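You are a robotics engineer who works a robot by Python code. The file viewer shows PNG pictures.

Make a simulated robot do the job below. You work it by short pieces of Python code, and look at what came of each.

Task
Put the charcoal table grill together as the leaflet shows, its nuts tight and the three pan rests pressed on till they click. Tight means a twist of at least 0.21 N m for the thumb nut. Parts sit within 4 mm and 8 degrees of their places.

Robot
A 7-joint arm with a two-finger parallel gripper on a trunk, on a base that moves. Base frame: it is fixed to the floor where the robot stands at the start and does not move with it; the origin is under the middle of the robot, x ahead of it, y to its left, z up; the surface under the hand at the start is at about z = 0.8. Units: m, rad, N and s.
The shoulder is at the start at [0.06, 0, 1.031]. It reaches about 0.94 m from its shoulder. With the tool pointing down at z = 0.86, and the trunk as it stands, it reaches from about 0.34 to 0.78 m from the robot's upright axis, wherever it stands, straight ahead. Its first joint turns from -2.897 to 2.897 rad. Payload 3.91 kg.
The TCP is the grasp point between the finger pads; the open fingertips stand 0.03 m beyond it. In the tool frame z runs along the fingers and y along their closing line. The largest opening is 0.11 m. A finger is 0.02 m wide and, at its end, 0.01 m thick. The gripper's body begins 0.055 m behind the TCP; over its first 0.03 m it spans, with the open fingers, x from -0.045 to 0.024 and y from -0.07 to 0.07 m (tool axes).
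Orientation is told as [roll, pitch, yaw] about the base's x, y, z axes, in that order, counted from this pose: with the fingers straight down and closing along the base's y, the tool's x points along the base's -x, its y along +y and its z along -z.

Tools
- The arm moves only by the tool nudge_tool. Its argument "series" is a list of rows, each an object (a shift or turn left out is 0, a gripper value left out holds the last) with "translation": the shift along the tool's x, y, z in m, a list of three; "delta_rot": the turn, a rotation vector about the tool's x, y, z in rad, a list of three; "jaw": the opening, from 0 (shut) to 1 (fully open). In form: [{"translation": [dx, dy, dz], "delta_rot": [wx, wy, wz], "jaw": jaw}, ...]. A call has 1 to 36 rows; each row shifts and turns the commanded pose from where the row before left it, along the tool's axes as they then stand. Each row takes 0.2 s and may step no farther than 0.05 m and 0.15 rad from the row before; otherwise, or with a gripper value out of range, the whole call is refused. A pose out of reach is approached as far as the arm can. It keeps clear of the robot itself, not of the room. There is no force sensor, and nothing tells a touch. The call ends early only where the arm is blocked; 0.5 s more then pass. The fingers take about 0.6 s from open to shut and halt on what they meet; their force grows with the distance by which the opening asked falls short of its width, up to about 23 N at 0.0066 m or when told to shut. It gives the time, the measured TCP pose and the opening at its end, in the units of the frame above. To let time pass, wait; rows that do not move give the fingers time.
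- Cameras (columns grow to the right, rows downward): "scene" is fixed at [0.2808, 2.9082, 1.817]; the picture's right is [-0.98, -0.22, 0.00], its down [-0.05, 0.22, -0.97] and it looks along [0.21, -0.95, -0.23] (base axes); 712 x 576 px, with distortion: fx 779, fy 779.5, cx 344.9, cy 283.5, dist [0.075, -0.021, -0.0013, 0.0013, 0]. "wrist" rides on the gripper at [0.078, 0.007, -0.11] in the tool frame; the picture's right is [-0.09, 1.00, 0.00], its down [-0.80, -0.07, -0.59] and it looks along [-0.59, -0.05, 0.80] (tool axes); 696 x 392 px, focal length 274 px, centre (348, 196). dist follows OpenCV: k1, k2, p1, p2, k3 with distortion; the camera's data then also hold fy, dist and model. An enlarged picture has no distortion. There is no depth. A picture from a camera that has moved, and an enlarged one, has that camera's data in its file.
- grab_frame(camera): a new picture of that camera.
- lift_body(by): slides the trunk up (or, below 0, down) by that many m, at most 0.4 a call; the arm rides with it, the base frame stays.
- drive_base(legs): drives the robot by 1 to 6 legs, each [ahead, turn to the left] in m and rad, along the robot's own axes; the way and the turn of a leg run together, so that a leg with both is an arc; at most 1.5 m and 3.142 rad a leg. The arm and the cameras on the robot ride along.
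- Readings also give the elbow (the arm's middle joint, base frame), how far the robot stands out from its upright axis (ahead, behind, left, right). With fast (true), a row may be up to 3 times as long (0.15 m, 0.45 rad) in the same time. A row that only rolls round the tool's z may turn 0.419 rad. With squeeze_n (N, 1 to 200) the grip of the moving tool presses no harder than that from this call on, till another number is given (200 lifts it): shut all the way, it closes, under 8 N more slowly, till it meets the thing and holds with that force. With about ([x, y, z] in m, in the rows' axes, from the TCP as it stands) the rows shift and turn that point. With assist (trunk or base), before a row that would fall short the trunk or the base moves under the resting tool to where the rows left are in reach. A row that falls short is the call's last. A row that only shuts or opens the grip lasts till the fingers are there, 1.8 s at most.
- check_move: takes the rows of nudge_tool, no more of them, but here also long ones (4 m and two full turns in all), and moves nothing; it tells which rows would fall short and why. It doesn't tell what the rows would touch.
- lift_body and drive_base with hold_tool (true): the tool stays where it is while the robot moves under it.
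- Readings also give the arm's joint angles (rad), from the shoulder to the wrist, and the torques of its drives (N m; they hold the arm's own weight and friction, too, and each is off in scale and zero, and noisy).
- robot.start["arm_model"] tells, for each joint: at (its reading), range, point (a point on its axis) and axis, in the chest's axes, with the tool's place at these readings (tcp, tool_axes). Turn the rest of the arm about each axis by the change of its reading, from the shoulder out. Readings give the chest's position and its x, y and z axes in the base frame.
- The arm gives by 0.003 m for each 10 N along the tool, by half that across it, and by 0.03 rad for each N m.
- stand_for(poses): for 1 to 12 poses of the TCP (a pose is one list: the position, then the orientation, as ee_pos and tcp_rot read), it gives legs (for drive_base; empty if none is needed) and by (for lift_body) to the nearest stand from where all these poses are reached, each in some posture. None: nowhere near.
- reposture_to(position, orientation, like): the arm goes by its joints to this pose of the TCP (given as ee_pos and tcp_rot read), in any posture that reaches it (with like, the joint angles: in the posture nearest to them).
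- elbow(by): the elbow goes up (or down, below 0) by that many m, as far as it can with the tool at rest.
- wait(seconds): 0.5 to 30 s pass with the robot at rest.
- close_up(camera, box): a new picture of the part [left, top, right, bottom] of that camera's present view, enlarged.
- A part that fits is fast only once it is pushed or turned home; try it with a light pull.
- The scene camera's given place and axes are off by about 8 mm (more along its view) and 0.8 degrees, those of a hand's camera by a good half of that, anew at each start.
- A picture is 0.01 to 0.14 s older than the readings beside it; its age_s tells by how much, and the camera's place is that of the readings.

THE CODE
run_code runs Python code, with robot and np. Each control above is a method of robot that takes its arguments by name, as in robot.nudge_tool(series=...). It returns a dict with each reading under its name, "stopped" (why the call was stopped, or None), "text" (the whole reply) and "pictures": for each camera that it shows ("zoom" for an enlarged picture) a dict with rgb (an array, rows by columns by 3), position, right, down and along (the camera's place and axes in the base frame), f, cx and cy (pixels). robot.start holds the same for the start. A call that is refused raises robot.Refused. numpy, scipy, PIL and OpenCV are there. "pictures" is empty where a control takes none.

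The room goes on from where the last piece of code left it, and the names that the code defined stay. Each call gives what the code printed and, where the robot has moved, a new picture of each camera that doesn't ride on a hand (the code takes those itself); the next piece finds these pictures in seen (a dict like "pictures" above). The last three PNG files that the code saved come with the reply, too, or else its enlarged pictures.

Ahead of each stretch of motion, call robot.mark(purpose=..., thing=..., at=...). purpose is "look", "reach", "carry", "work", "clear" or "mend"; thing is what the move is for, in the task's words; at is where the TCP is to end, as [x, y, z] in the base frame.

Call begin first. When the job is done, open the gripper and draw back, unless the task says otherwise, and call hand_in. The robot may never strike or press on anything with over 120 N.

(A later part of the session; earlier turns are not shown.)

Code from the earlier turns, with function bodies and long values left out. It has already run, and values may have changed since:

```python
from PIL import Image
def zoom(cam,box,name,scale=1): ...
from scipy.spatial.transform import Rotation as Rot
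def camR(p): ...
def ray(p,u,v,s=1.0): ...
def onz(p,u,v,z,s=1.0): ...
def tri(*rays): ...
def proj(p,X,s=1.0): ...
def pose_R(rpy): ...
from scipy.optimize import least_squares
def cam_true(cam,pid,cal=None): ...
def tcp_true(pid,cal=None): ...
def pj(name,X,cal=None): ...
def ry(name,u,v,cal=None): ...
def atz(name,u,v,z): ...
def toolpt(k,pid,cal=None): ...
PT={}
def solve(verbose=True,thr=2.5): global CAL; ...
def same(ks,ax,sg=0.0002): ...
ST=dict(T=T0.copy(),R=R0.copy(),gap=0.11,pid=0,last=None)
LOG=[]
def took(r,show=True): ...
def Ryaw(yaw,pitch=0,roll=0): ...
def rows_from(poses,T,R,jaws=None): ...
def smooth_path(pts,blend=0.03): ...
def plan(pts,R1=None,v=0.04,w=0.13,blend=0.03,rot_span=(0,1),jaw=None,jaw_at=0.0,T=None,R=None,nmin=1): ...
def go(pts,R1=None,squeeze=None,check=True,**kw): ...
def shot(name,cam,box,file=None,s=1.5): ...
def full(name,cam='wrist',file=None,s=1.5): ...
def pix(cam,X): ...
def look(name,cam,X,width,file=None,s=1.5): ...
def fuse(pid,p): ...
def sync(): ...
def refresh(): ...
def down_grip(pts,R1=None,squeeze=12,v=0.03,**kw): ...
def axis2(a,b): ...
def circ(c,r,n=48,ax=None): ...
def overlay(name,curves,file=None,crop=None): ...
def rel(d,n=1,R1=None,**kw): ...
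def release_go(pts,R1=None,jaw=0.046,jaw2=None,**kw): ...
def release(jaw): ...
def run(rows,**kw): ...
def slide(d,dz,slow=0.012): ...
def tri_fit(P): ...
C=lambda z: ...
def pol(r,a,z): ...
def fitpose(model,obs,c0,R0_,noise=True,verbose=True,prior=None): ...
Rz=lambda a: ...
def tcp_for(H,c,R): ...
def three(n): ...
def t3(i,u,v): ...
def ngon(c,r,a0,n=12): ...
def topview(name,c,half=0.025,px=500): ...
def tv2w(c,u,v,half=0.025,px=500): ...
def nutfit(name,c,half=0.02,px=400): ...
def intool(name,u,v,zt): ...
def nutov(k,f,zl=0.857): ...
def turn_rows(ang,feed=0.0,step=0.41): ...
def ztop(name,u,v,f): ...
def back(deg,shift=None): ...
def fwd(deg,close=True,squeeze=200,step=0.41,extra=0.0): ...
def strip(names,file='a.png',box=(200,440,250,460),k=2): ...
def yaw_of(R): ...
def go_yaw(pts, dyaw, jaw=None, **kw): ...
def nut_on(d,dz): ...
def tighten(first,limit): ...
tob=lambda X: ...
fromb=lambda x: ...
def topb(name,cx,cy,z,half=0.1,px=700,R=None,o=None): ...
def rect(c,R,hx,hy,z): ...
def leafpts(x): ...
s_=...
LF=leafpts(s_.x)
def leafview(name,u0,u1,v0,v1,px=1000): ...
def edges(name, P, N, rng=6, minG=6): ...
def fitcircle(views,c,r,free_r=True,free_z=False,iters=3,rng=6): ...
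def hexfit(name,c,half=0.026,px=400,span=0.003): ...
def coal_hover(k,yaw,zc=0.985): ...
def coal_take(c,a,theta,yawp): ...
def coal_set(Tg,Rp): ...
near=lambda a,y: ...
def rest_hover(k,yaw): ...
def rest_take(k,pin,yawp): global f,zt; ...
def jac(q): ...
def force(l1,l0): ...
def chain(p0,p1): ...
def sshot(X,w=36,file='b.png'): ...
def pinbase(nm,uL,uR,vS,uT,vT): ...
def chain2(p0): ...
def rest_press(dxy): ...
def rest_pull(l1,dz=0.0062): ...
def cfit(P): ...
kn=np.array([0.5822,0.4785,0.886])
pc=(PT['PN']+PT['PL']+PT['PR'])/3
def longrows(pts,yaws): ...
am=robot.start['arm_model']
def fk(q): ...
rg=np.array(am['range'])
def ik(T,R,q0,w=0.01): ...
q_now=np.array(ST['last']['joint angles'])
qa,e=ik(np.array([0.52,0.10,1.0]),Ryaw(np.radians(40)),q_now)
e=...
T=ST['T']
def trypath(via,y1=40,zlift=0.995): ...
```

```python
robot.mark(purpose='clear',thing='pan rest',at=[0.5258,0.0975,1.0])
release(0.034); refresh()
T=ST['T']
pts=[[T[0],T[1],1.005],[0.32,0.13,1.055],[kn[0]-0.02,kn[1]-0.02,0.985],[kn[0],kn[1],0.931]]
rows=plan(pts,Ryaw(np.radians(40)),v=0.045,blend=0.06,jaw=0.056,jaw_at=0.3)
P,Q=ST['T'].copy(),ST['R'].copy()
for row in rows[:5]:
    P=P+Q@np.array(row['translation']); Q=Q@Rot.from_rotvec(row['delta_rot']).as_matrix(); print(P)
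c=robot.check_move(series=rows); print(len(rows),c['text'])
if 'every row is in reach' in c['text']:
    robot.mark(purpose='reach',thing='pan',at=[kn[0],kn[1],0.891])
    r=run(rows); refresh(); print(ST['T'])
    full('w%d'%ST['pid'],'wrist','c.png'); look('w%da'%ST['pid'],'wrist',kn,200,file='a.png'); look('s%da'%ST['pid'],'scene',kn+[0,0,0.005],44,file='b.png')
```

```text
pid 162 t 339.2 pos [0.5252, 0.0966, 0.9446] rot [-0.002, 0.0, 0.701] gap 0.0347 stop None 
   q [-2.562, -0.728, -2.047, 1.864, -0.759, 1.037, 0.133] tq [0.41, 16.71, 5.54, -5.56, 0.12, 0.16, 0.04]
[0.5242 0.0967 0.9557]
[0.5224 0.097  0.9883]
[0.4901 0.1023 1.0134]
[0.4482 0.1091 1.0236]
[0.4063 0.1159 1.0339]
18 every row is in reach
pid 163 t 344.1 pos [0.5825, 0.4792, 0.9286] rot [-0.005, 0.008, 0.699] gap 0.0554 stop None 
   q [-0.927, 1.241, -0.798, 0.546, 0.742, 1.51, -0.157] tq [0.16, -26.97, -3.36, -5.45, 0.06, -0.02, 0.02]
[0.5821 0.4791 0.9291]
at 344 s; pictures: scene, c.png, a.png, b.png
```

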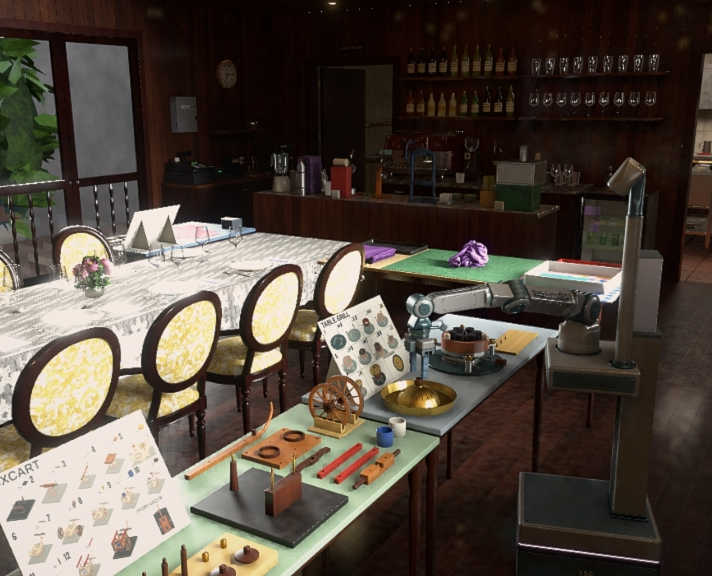

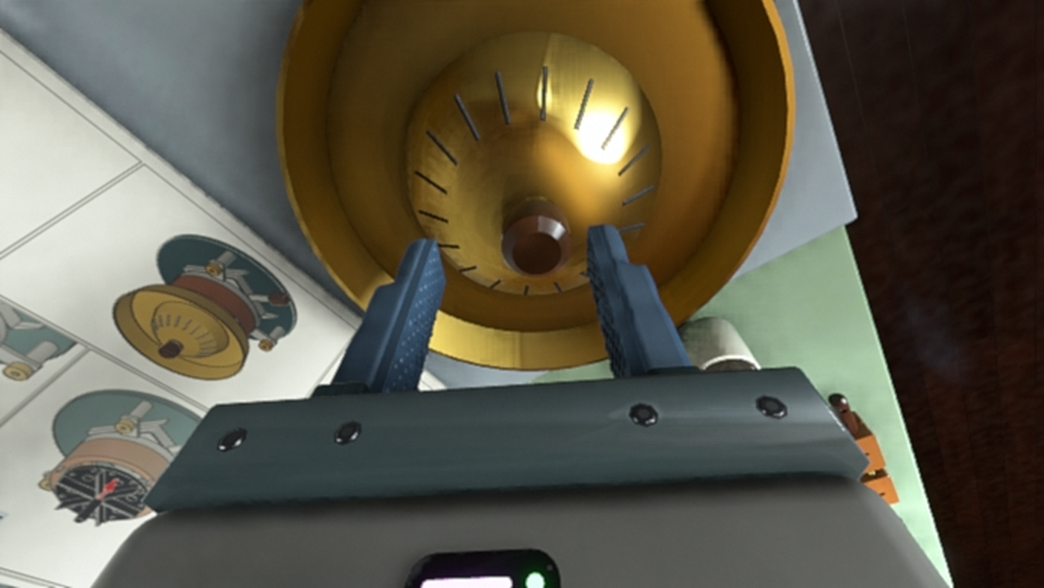

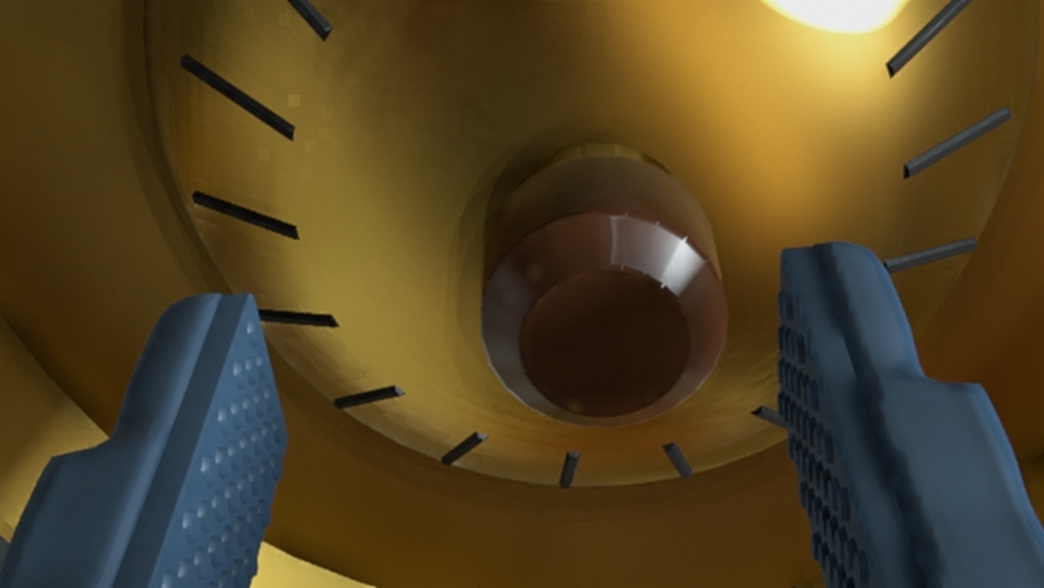

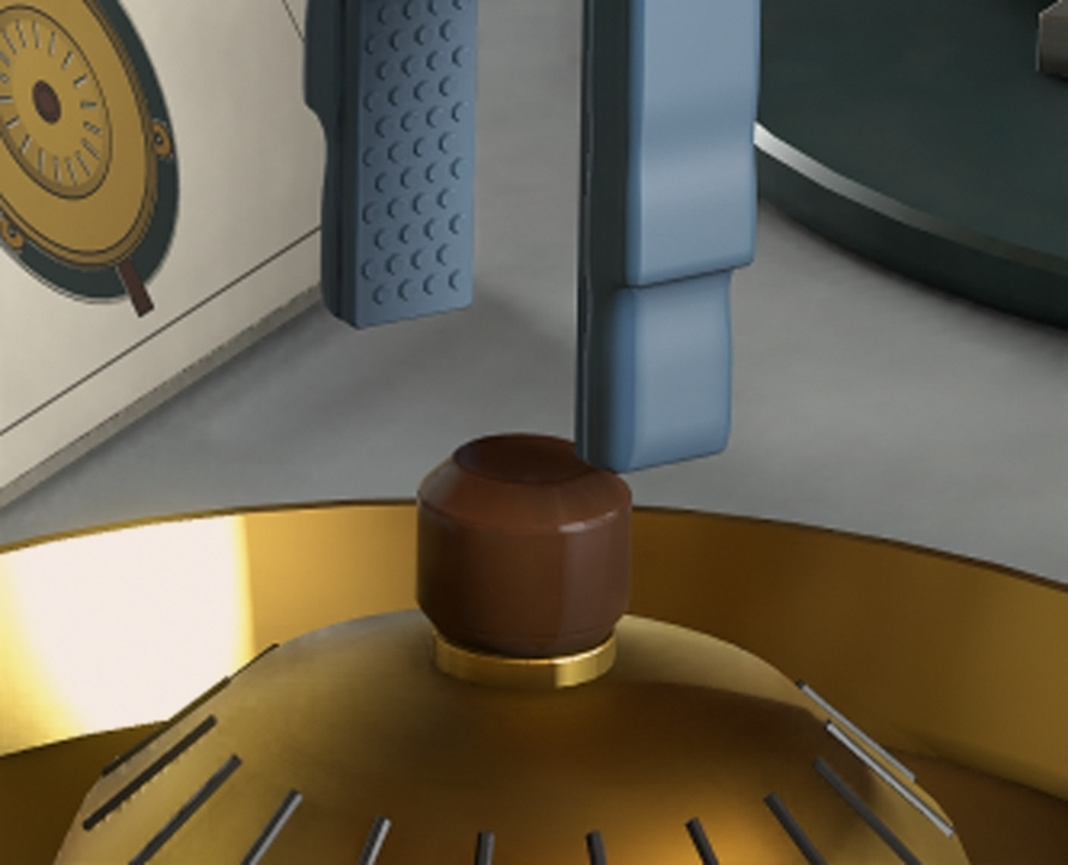

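```python
X,e=tri(ry('w163a',605,342),ry('s163a',526,458)); print(X,e); kn=X.copy()
fc=fitcircle([('w163',[(-60,20),(60,170),(260,300)]),('s161p',[(-180,180)])],[X[0],X[1],0.835],0.1245,free_z=True,rng=8); print(fc)
overlay('w163',[circ(fc[0],fc[1]),circ(X,0.01)],'a.png')
look('s163l','scene',[0.69,0.23,0.85],44,file='b.png')
```

```text
[0.5807 0.4891 0.8901] [0.0003768583953864732, 0.0003768583953865877]
(array([0.581 , 0.4895, 0.8375]), np.float64(0.12474250480525224), np.float64(0.3746075836299882), 301)
at 344 s; pictures: a.png, b.png
```

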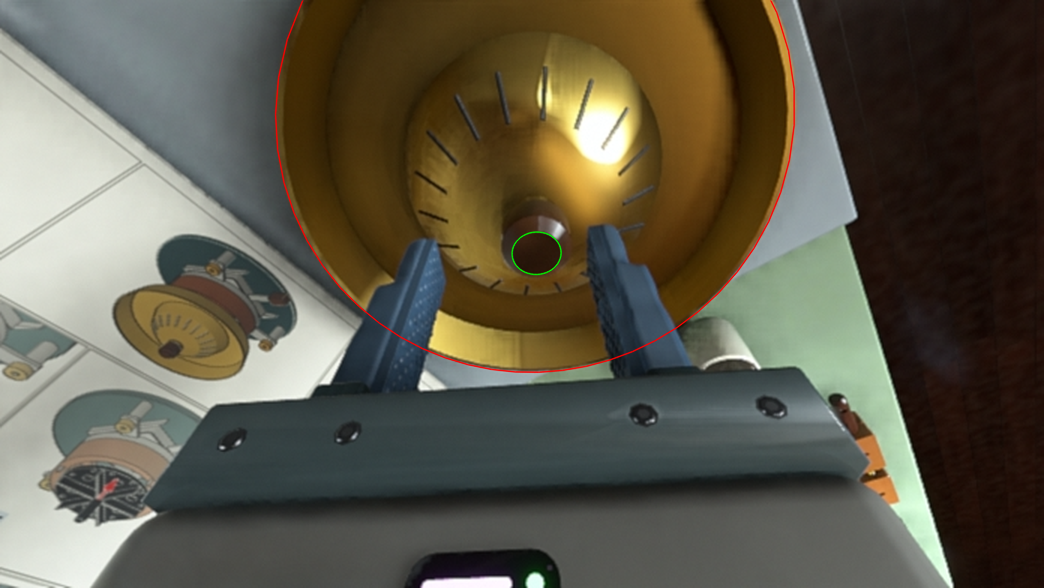

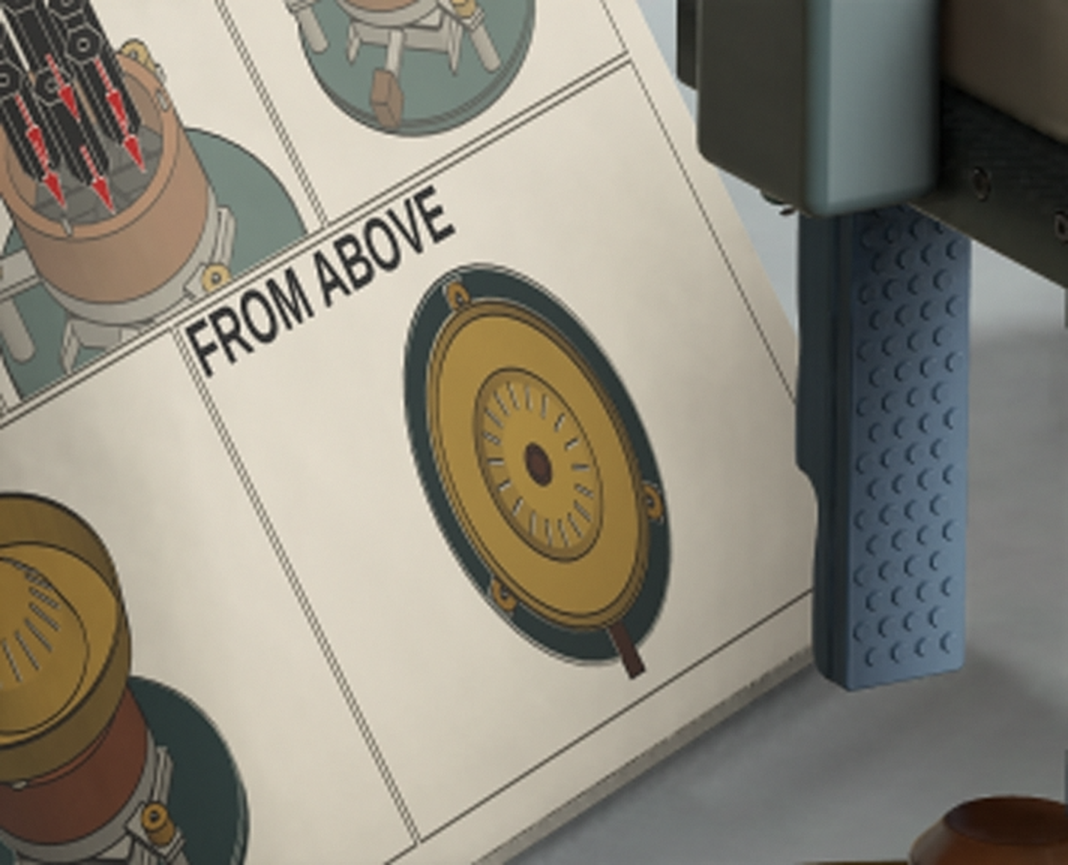

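```python
o,d=ry('s163l',539,464); n=np.cross(LF[1]-LF[0],LF[3]-LF[0]); Xc=o+d*((LF[0]-o)@n)/(d@n)
uv=np.linalg.lstsq(np.stack([LF[1]-LF[0],LF[3]-LF[0]],1),Xc-LF[0],rcond=None)[0]; print(uv,s_.x[4:6])
du=0.055/s_.x[4]; dv=0.055/s_.x[5]
im=leafview('s163l',uv[0]-du,uv[0]+du,uv[1]-dv,uv[1]+dv,900); Image.fromarray(im).save('a.png')
# real slots: inner and outer ends in the hand picture; the azimuth comes from the plane through the pan's axis
ins=[(543,119),(578,127),(603,148),(507,124),(477,139),(456,163),(446,192),(620,174),(624,203),(447,221)]
best=None
for z in np.arange(0.84,0.87,0.001):
    P=np.array([atz('w163',u,v,z) for u,v in ins]); rr=np.linalg.norm(P[:,:2]-kn[:2],axis=1)
    if best is None or rr.std()<best[0]: best=(rr.std(),z,rr.mean(),np.degrees(np.arctan2(P[:,1]-kn[1],P[:,0]-kn[0]))%360)
print(best[:3],np.sort(best[3]))
```

```text
[0.8009 0.8447] [0.4248 0.3019]
(np.float64(0.00035487168310328096), np.float64(0.851), np.float64(0.043021215708927286)) [131.3436 150.7832 170.5396 190.0794 210.6145 231.4019 251.0586 270.6595 290.7824 310.9773]
at 344 s; pictures: a.png
```

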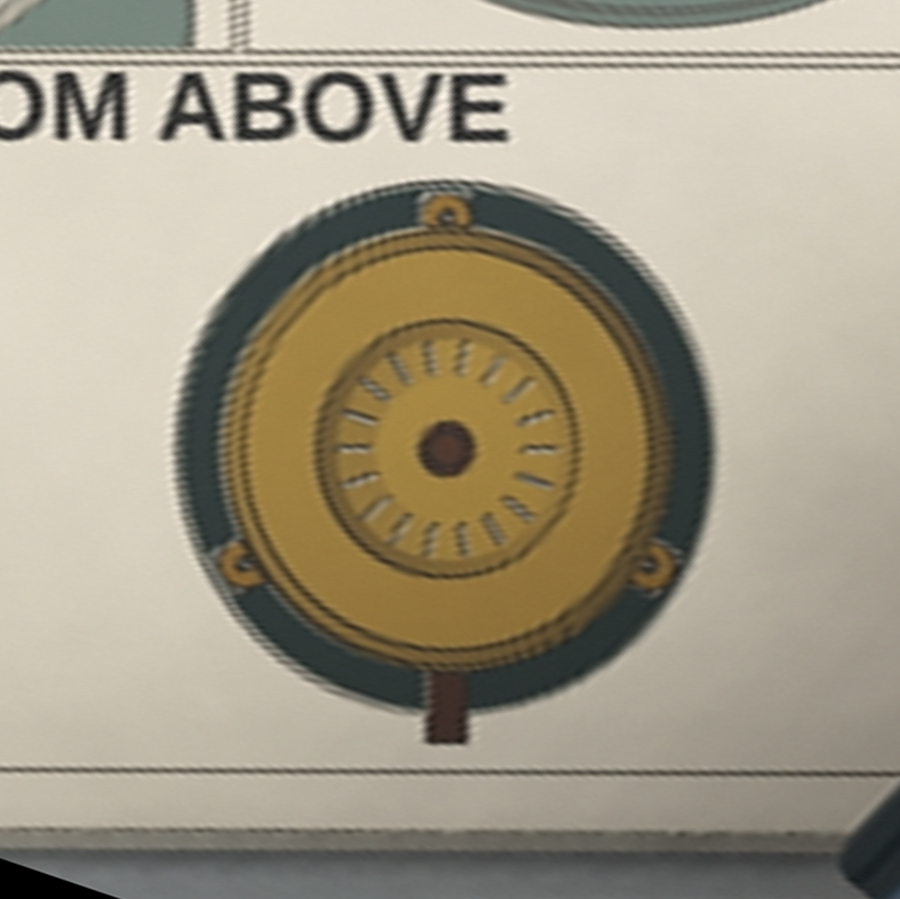

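```python
print(chain2(130)[-3:])
r=down_grip([[kn[0],kn[1]-0.001,0.912],[kn[0],kn[1],0.8965]],Ryaw(np.radians(40)),nmin=5,v=0.02,squeeze=200,blend=0.01); print(ST['T'],chain2(130)[-1:])
full('w%d'%ST['pid'],'wrist','c.png'); look('w%da'%ST['pid'],'wrist',kn,200,file='a.png'); look('s%da'%ST['pid'],'scene',kn+[0,0,-0.005],44,file='b.png'); print(ST['pid'])
```

```text
[(161, array([ 1.2, -0.6, -2.3]), array([ 5., -2., -4.])), (162, array([-0.4, -1.4,  0.5]), array([ 6., -1., -4.])), (163, array([ 1.2, -1. ,  0.9]), array([-1.,  1., -4.]))]
pid 164 t 346.3 pos [0.5807, 0.4892, 0.8956] rot [-0.003, -0.005, 0.7] gap 0.0296 stop None 
   q [-0.935, 1.283, -0.778, 0.55, 0.744, 1.45, -0.147] tq [0.51, -26.82, -2.95, -5.96, 0.14, -0.05, 0.07]
[0.5812 0.4895 0.8961] [(164, array([ 1.7, -0.6,  0.5]), array([ 1., -3., -3.]))]
164
at 346 s; pictures: scene, c.png, a.png, b.png
```

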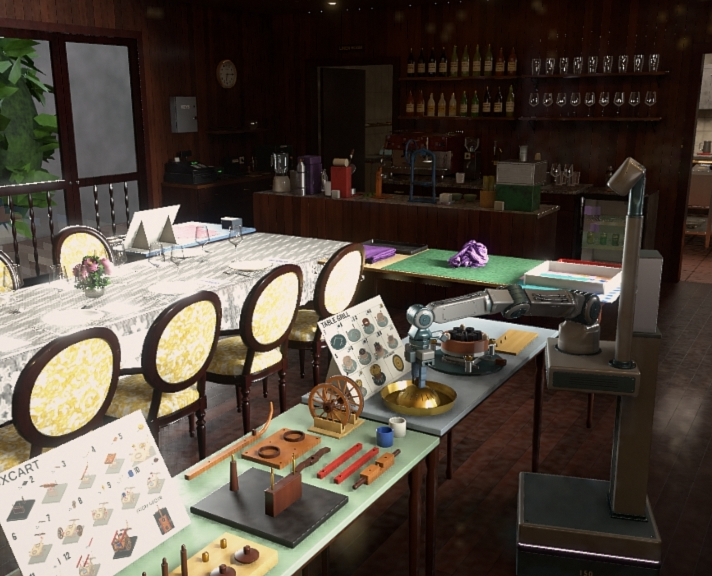

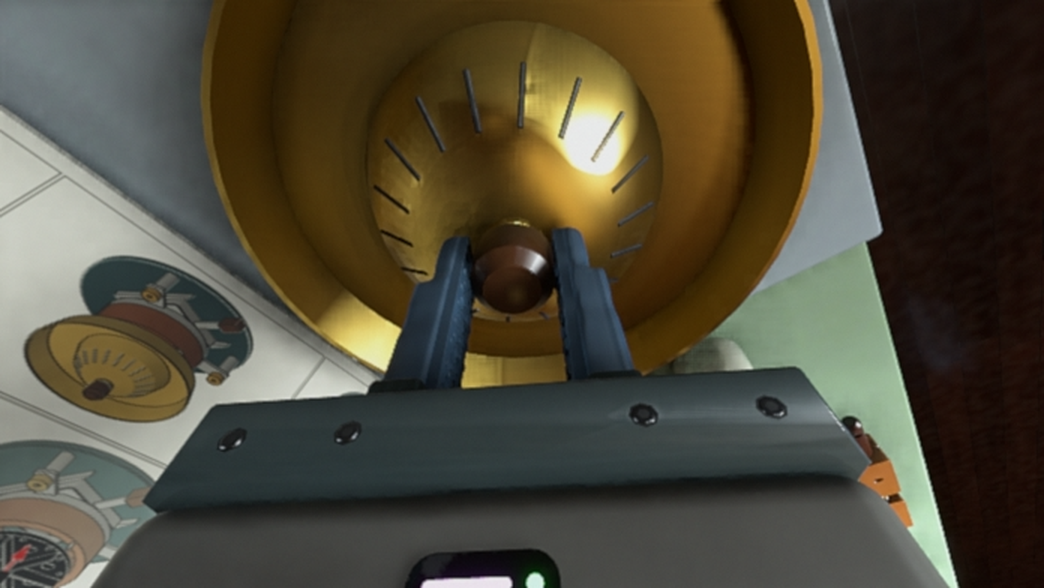

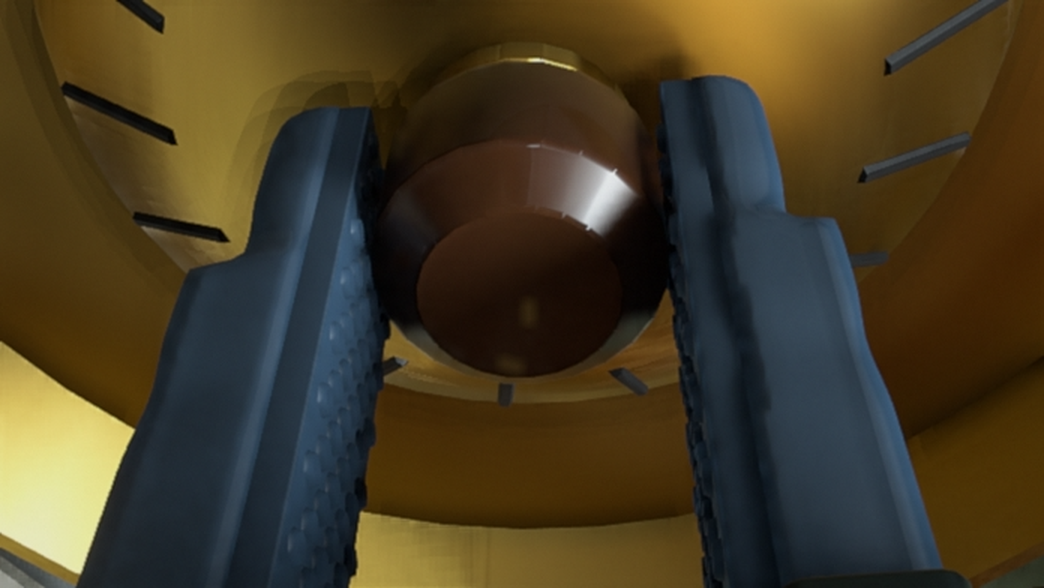

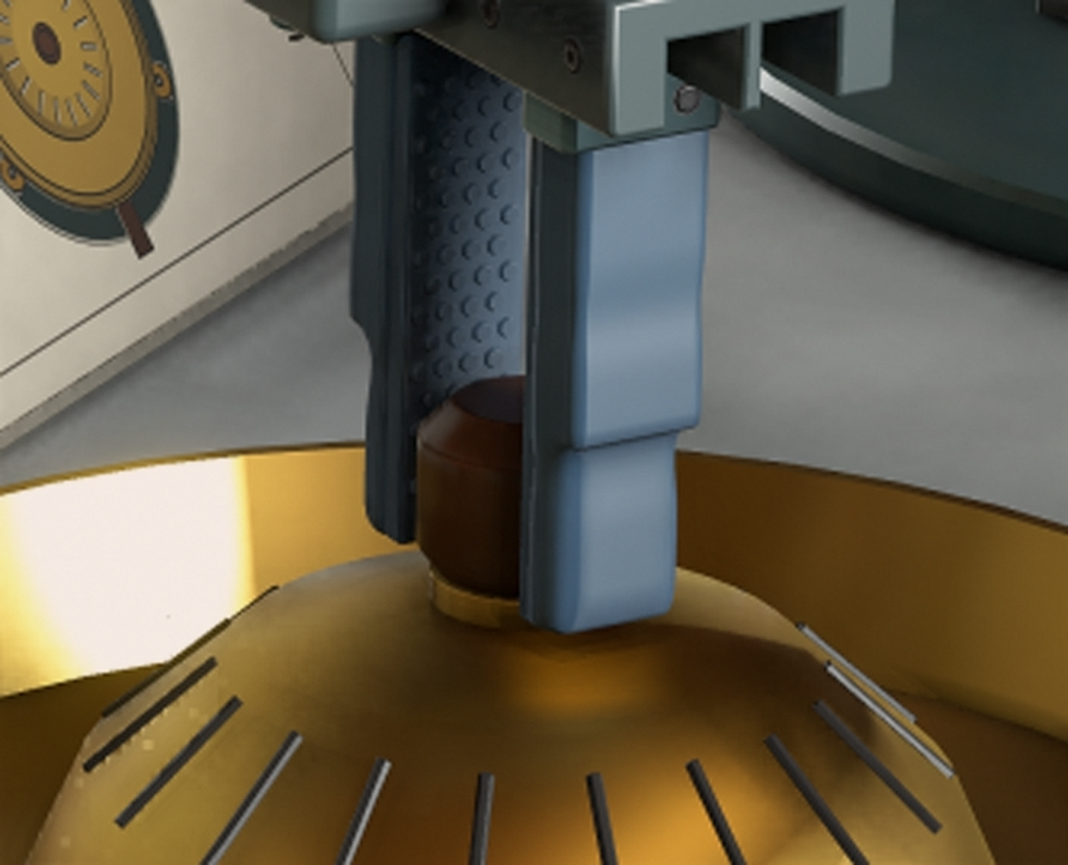

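```python
zk=ST['T'][2]-kn[2]; itk=intool('w164a',519,293,zk); print(itk); lgrip=LOG[-1]; zgrip=ST['T'][2]
T=ST['T']; off=(Ryaw(np.radians(40))@itk)[:2]; tgt=np.array([pc[0]-off[0],pc[1]-off[1],1.034]); print(tgt)
pts=[[T[0]-0.002,T[1],0.94],[0.535,0.40,1.048],[0.49,0.2,1.052],[tgt[0],tgt[1],1.052],tgt]
rows=plan(pts,Ryaw(np.radians(40)),v=0.032,blend=0.03)
P,Q=ST['T'].copy(),ST['R'].copy()
for row in rows:
    P=P+Q@np.array(row['translation']); Q=Q@Rot.from_rotvec(row['delta_rot']).as_matrix()
    zl=P[2]-0.0961+0.037; leaf=(0.640-P[0])*0.949+(0.153-P[1])*(-0.3155)+0.57*(zl-0.8)-0.125
    print(P,'bottom %.3f leaflet gap %.3f, to PL %.3f'%(P[2]-0.0961,leaf,np.linalg.norm(P[:2]-PT['PL'][:2])-0.135))
c=robot.check_move(series=rows); print(len(rows),c['text'])
if 'every row is in reach' in c['text']:
    robot.mark(purpose='carry',thing='pan onto the three pan rests',at=[tgt[0],tgt[1],1.02])
    r=run(rows); refresh(); print(ST['T'],chain2(130)[-1:])
    full('w%d'%ST['pid'],'wrist','c.png'); look('s%da'%ST['pid'],'scene',[pc[0],pc[1],0.93],90,file='b.png'); look('w%da'%ST['pid'],'wrist',ST['T']-[0,0,0.006],200,file='a.png')
```

```text
[ 0.0009 -0.0001  0.006 ]
[0.465  0.0451 1.034 ]
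[0.5808 0.4895 0.9039] bottom 0.808 leaflet gap 0.063, to PL 0.261
[0.5795 0.4889 0.9272] bottom 0.831 leaflet gap 0.077, to PL 0.260
[0.573  0.4771 0.955 ] bottom 0.859 leaflet gap 0.095, to PL 0.247
[0.5637 0.4581 0.9779] bottom 0.882 leaflet gap 0.111, to PL 0.227
[0.5543 0.4391 1.0009] bottom 0.905 leaflet gap 0.127, to PL 0.208
[0.5449 0.4201 1.0238] bottom 0.928 leaflet gap 0.143, to PL 0.188
[0.5356 0.3972 1.0426] bottom 0.946 leaflet gap 0.156, to PL 0.165
[0.5278 0.3679 1.0486] bottom 0.953 leaflet gap 0.157, to PL 0.135
[0.5209 0.3374 1.0493] bottom 0.953 leaflet gap 0.155, to PL 0.105
[0.5141 0.307  1.0499] bottom 0.954 leaflet gap 0.152, to PL 0.075
[0.5072 0.2765 1.0505] bottom 0.954 leaflet gap 0.149, to PL 0.045
[0.5004 0.246  1.0511] bottom 0.955 leaflet gap 0.146, to PL 0.015
[0.4936 0.2155 1.0517] bottom 0.956 leaflet gap 0.143, to PL -0.013
[0.4877 0.1849 1.052 ] bottom 0.956 leaflet gap 0.140, to PL -0.040
[0.4826 0.1541 1.052 ] bottom 0.956 leaflet gap 0.135, to PL -0.064
[0.4776 0.1232 1.052 ] bottom 0.956 leaflet gap 0.130, to PL -0.081
[0.4726 0.0924 1.052 ] bottom 0.956 leaflet gap 0.125, to PL -0.082
[0.4677 0.0616 1.052 ] bottom 0.956 leaflet gap 0.120, to PL -0.067
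[0.465  0.0451 1.0418] bottom 0.946 leaflet gap 0.111, to PL -0.055
[0.465  0.0451 1.034 ] bottom 0.938 leaflet gap 0.107, to PL -0.055
20 every row is in reach
pid 165 t 350.8 pos [0.4661, 0.0458, 1.0335] rot [0.001, 0.0, 0.7] gap 0.0296 stop None 
   q [-1.094, 0.365, -1.183, 1.977, 0.391, 1.056, -0.967] tq [0.22, -10.9, -4.11, -9.34, -0.03, 0.11, 0.12]
[0.4656 0.046  1.0334] [(165, array([ 0.7,  0.5, -0.8]), array([ 4., -1., -1.]))]
at 351 s; pictures: scene, c.png, b.png, a.png
```

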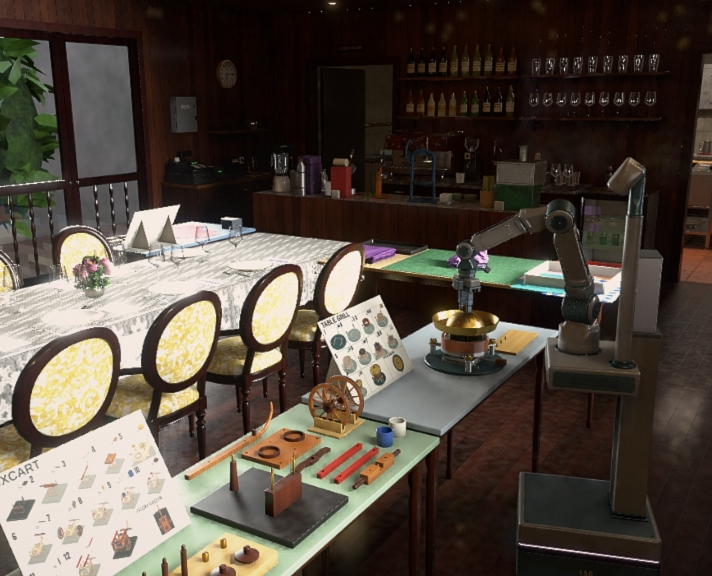

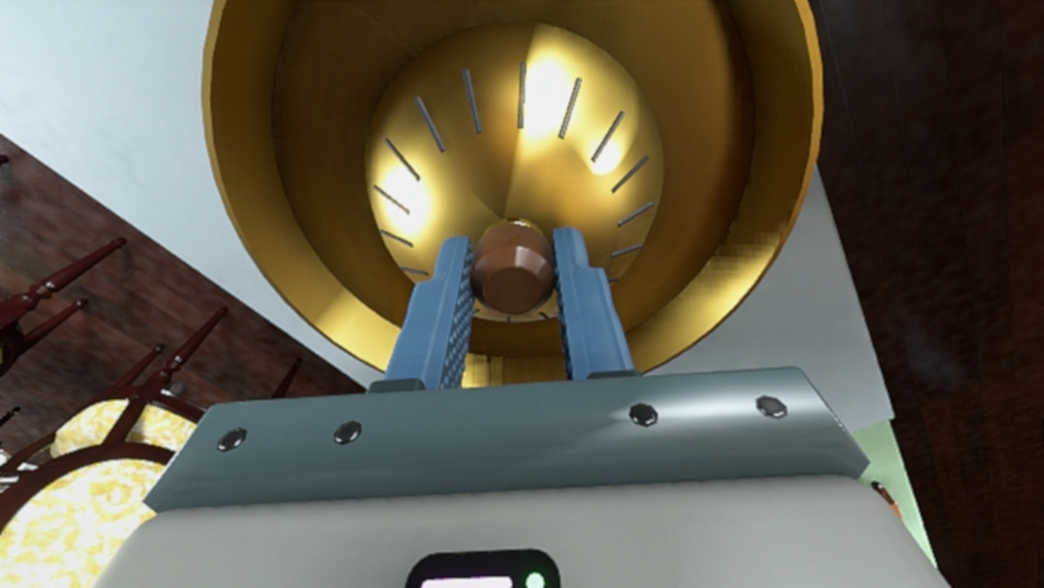

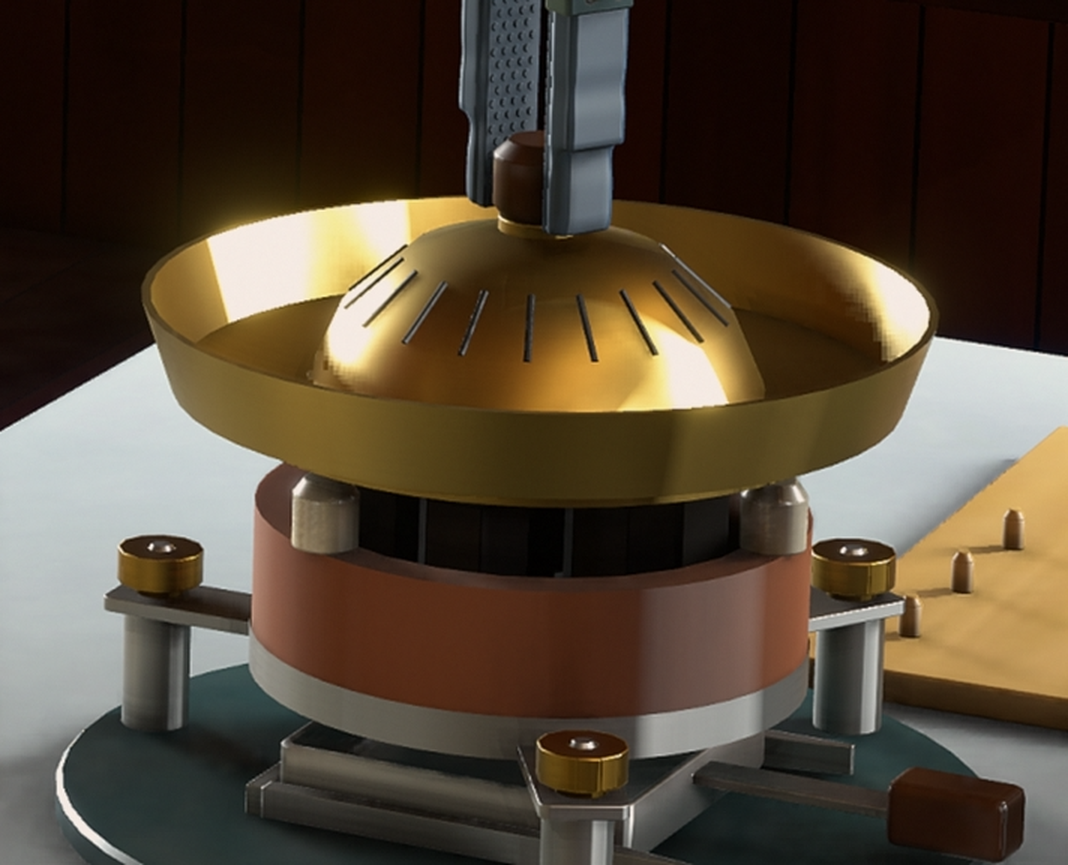

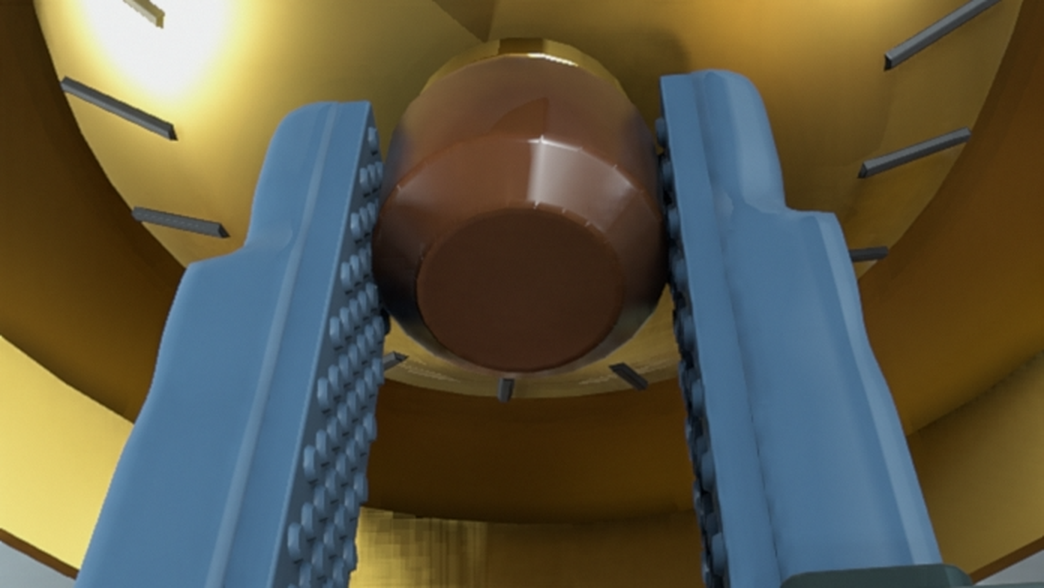

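```python
T=ST['T']; c0=np.array([T[0]-0.0006,T[1]-0.0006,T[2]-0.0586])
fw=fitcircle([('w165',[(-60,15),(65,150),(270,300)])],c0,0.1247,free_r=False,rng=6); print('wrist',fw)
fs=fitcircle([('w165',[(-60,15),(65,150),(270,300)]),('s165a',[(-60,30),(170,250)])],c0,0.1247,free_z=True,rng=6); print('both',fs)
print('scene sides',ztop('s165a',141.5,295,c0),ztop('s165a',939,320,c0),'pot',ztop('s165a',253,505,pc),ztop('s165a',812,520,pc))
print('pan mid',(ztop('s165a',141.5,295,c0)+ztop('s165a',939,320,c0))/2,'pot mid',(ztop('s165a',253,505,pc)+ztop('s165a',812,520,pc))/2, pc)
overlay('s165a',[circ(fs[0],fs[1]),circ([pc[0],pc[1],0.9066],0.088)],'a.png')
```

```text
wrist (array([0.4638, 0.046 , 0.9748]), np.float64(0.1247), np.float64(0.4827271287924227), 110)
both (array([0.4648, 0.0462, 0.974 ]), np.float64(0.12492039564709197), np.float64(0.48111742483501596), 189)
scene sides [0.589  0.0587 0.9728] [0.3399 0.0429 0.9753] pot [0.5523 0.0528 0.9034] [0.3766 0.0417 0.9066]
pan mid [0.4645 0.0508 0.9741] pot mid [0.4645 0.0472 0.905 ] [0.4644 0.0445 0.9171]
at 351 s; pictures: a.png
```

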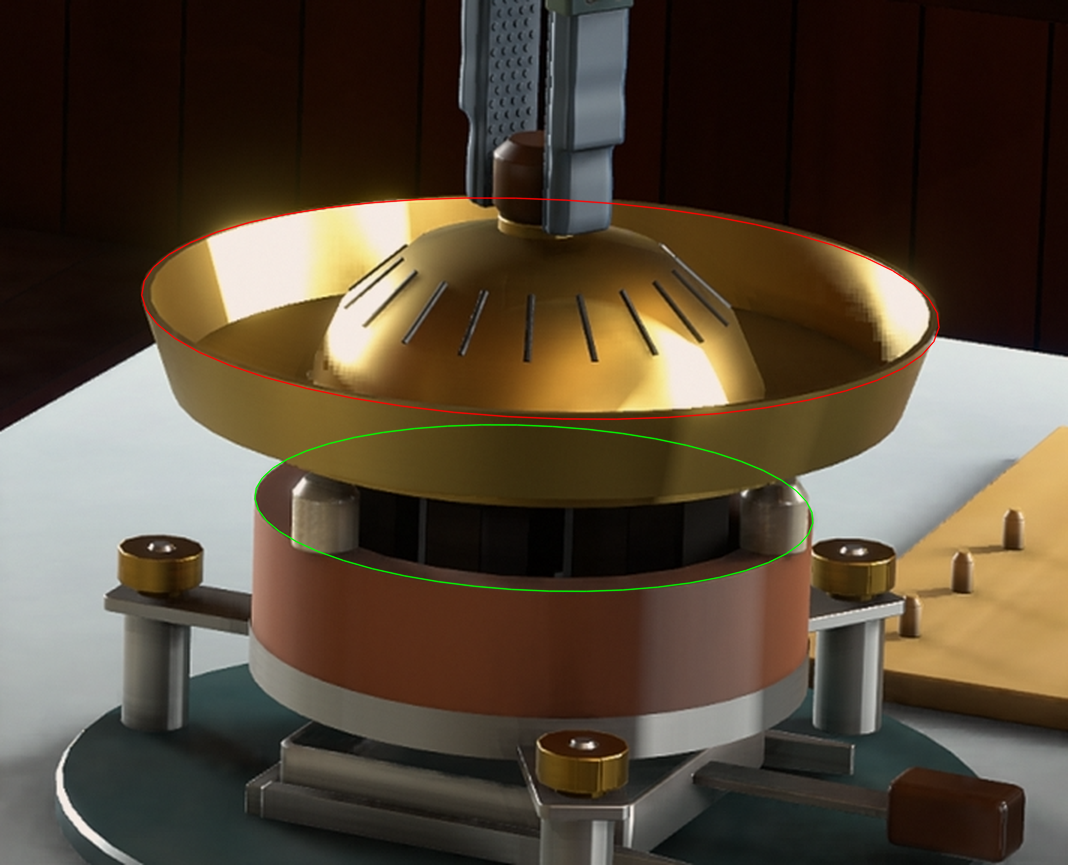

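```python
l0=LOG[-1]
r=rel([0,-0.0006,-0.0105],n=4); refresh(); F=force(LOG[-1],l0)[0]; print(ST['T'],'F',F,chain2(130)[-1:])
if F[2]>-2.5:
    r=rel([0,0,-0.005],n=3); refresh(); F=force(LOG[-1],l0)[0]; print(ST['T'],'F',F,chain2(130)[-1:])
full('w%d'%ST['pid'],'wrist','c.png'); look('s%da'%ST['pid'],'scene',[pc[0],pc[1],0.93],90,file='b.png'); print(ST['pid'])
```

```text
pid 166 t 351.8 pos [0.4657, 0.0449, 1.0225] rot [0.002, 0.001, 0.702] gap 0.0296 stop None 
   q [-1.073, 0.379, -1.161, 1.993, 0.408, 1.031, -0.984] tq [0.71, -11.02, -3.86, -9.16, 0.16, 0.12, 0.02]
[0.4657 0.0448 1.0226] F [-0.0471 -0.2681 -0.3548] [(166, array([ 0.8, -0.1, -1.1]), array([ 1., -1.,  1.]))]
pid 167 t 352.7 pos [0.4657, 0.0439, 1.018] rot [0.002, 0.001, 0.702] gap 0.0296 stop None 
   q [-1.063, 0.384, -1.154, 2.002, 0.415, 1.021, -0.993] tq [0.63, -11.13, -3.97, -8.71, 0.08, -0.01, 0.0]
[0.466  0.0439 1.0179] F [-0.8155 -0.476  -0.407 ] [(167, array([ 1.2, -1. , -0.8]), array([ 2., -0., -1.]))]
167
at 353 s; pictures: scene, c.png, b.png
```

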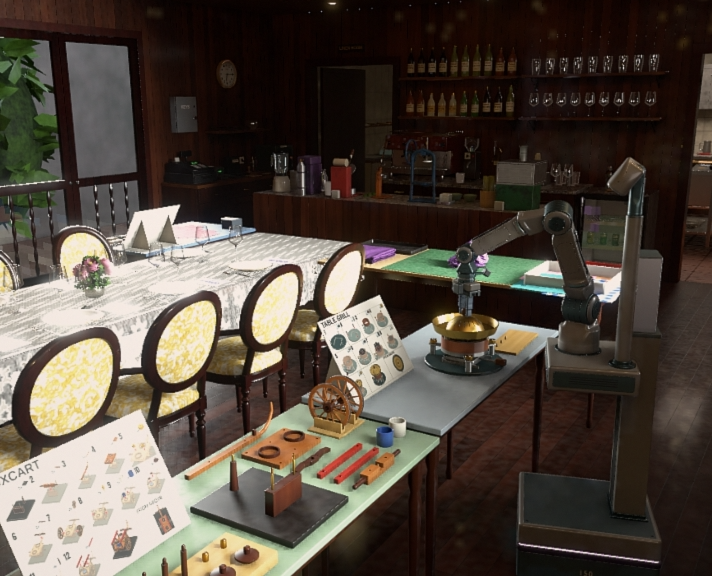

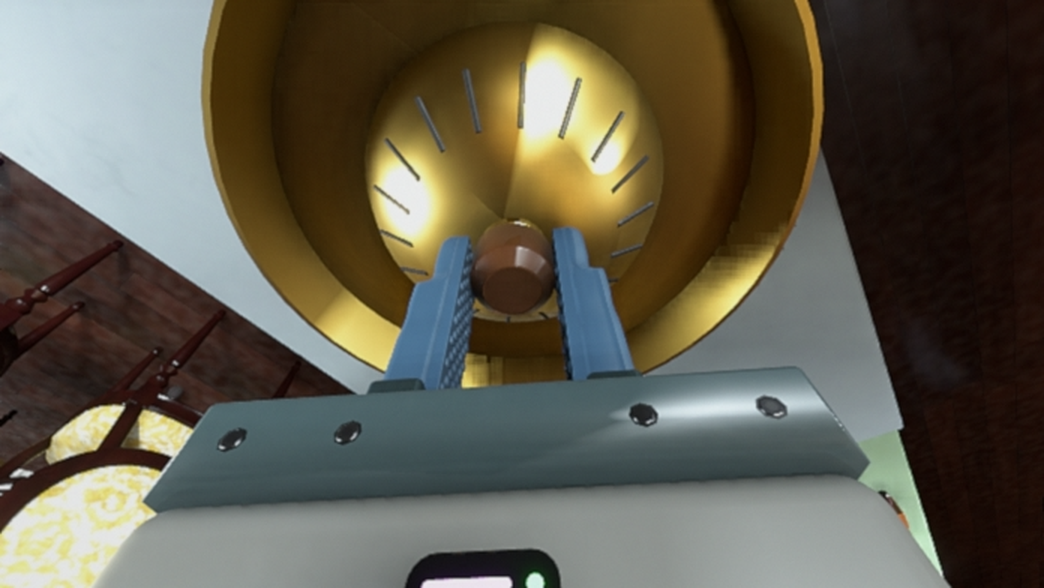

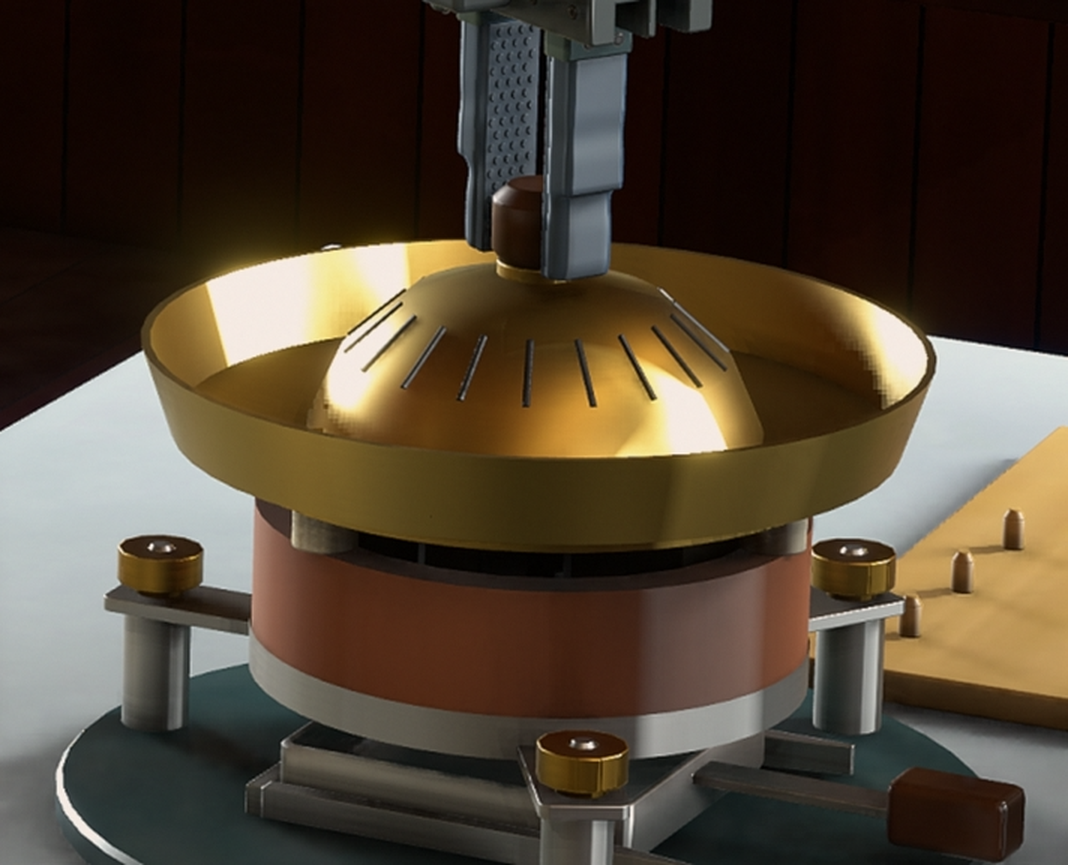

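```python
for k in range(3):
    r=rel([-0.0002,0.0002,-0.003],n=2); refresh(); F=force(LOG[-1],l0)[0]; ce=chain2(130)[-1]; print(ST['T'],'F',F,ce)
    if F[2]<-2.5 or ce[1][2]>0.8: break
full('w%d'%ST['pid'],'wrist','c.png'); look('s%da'%ST['pid'],'scene',[pc[0],pc[1],0.93],90,file='b.png'); print(ST['pid'])
```

```text
pid 168 t 353.2 pos [0.466, 0.0436, 1.0173] rot [-0.002, 0.0, 0.698] gap 0.0296 stop None 
   q [-1.059, 0.387, -1.15, 2.004, 0.419, 1.016, -0.995] tq [0.49, -9.71, -3.56, -7.4, -0.11, -0.2, 0.11]
[0.4657 0.044  1.0175] F [-0.1004 -0.6597 -5.8059] (168, array([ 1.1, -1.1,  1.8]), array([ 1., -3., -2.]))
168
at 353 s; pictures: scene, c.png, b.png
```

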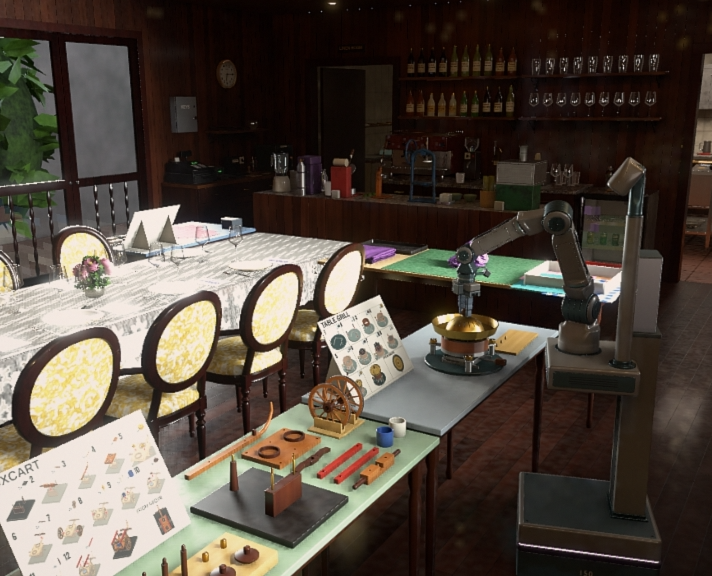

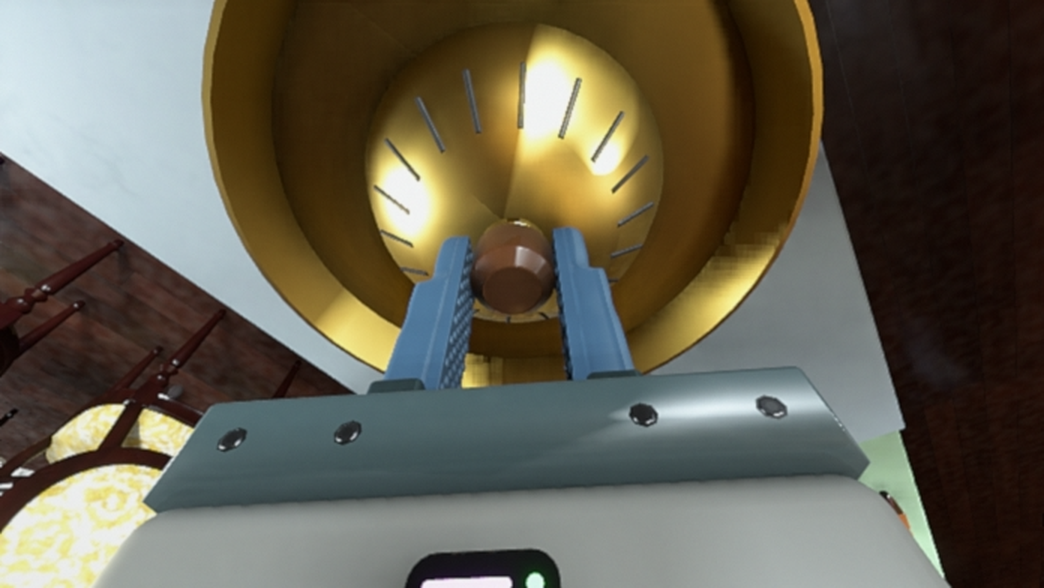

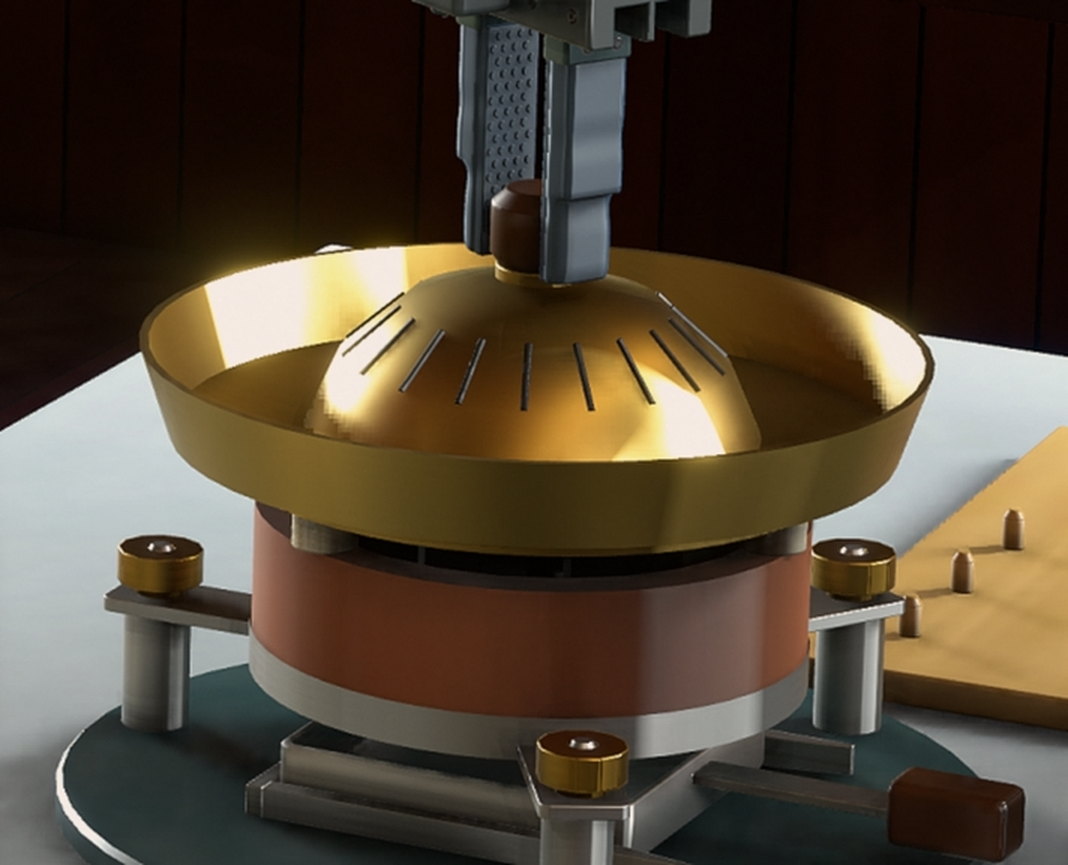

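```python
T=ST['T']; c0=np.array([T[0]-0.0006,T[1]-0.0006,T[2]-0.0592])
fs=fitcircle([('w168',[(-60,15),(65,150),(270,300)]),('s168a',[(-60,30),(170,250)])],c0,0.1247,free_z=True,rng=6); print('both',fs, 'off',fs[0][:2]-pc[:2])
a,b=ztop('s168a',139,340,c0),ztop('s168a',935,367,c0); print(a,b,(a+b)/2)
ST['Rlast']=ST['R']
pts=[[T[0],T[1],T[2]+0.05],[T[0]-0.06,T[1]-0.0,1.14]]
print(robot.check_move(series=plan(pts,None,v=0.035,blend=0.03))['text'])
```

```text
both (array([0.4655, 0.044 , 0.9575]), np.float64(0.12527396499385515), np.float64(0.38019690534217504), 166) off [ 0.0011 -0.0005]
[0.5897 0.0568 0.9572] [0.3406 0.0409 0.9593] [0.4651 0.0488 0.9583]
every row is in reach
at 353 s; pictures: scene
```

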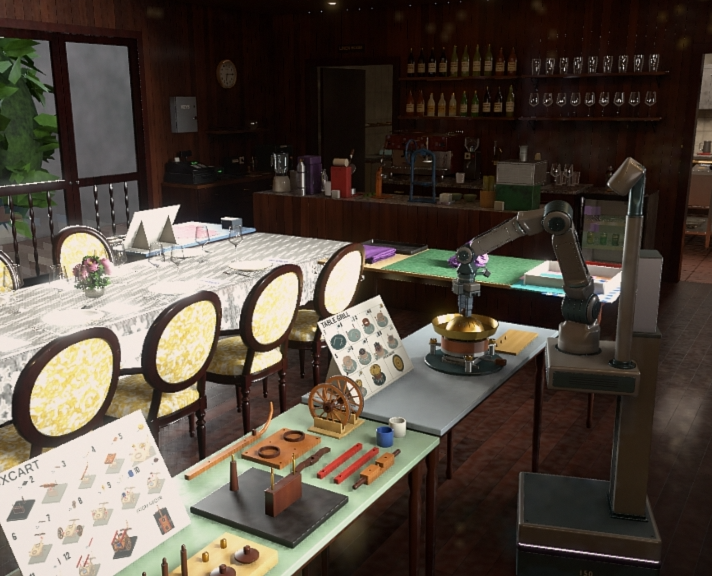

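```python
T=ST['T']; end=[T[0]-0.05,T[1]-0.03,1.15]
robot.mark(purpose='clear',thing='pan',at=end)
release(0.055); refresh(); T=ST['T']
r=go([[T[0],T[1],T[2]+0.06],end],None,v=0.035,blend=0.03,jaw=0.11,jaw_at=0.35); refresh(); print(ST['T'])
full('w%d'%ST['pid'],'wrist','c.png'); look('s%da'%ST['pid'],'scene',[pc[0],pc[1],0.90],110,file='b.png'); print(ST['pid'])
```

```text
pid 169 t 353.8 pos [0.4655, 0.0443, 1.0139] rot [0.001, 0.003, 0.7] gap 0.0549 stop None 
   q [-1.058, 0.391, -1.147, 2.005, 0.419, 1.012, -0.995] tq [0.79, -9.64, -2.97, -6.73, 0.17, 0.11, 0.0]
pid 170 t 355.7 pos [0.4168, 0.0129, 1.1516] rot [-0.001, 0.001, 0.7] gap 0.11 stop None 
   q [-1.424, -0.204, -1.218, 1.894, -0.201, 1.323, -0.44] tq [0.15, 0.98, 1.56, -8.28, 0.11, 0.14, 0.0]
[0.4166 0.0131 1.1514]
170
at 356 s; pictures: scene, c.png, b.png
```

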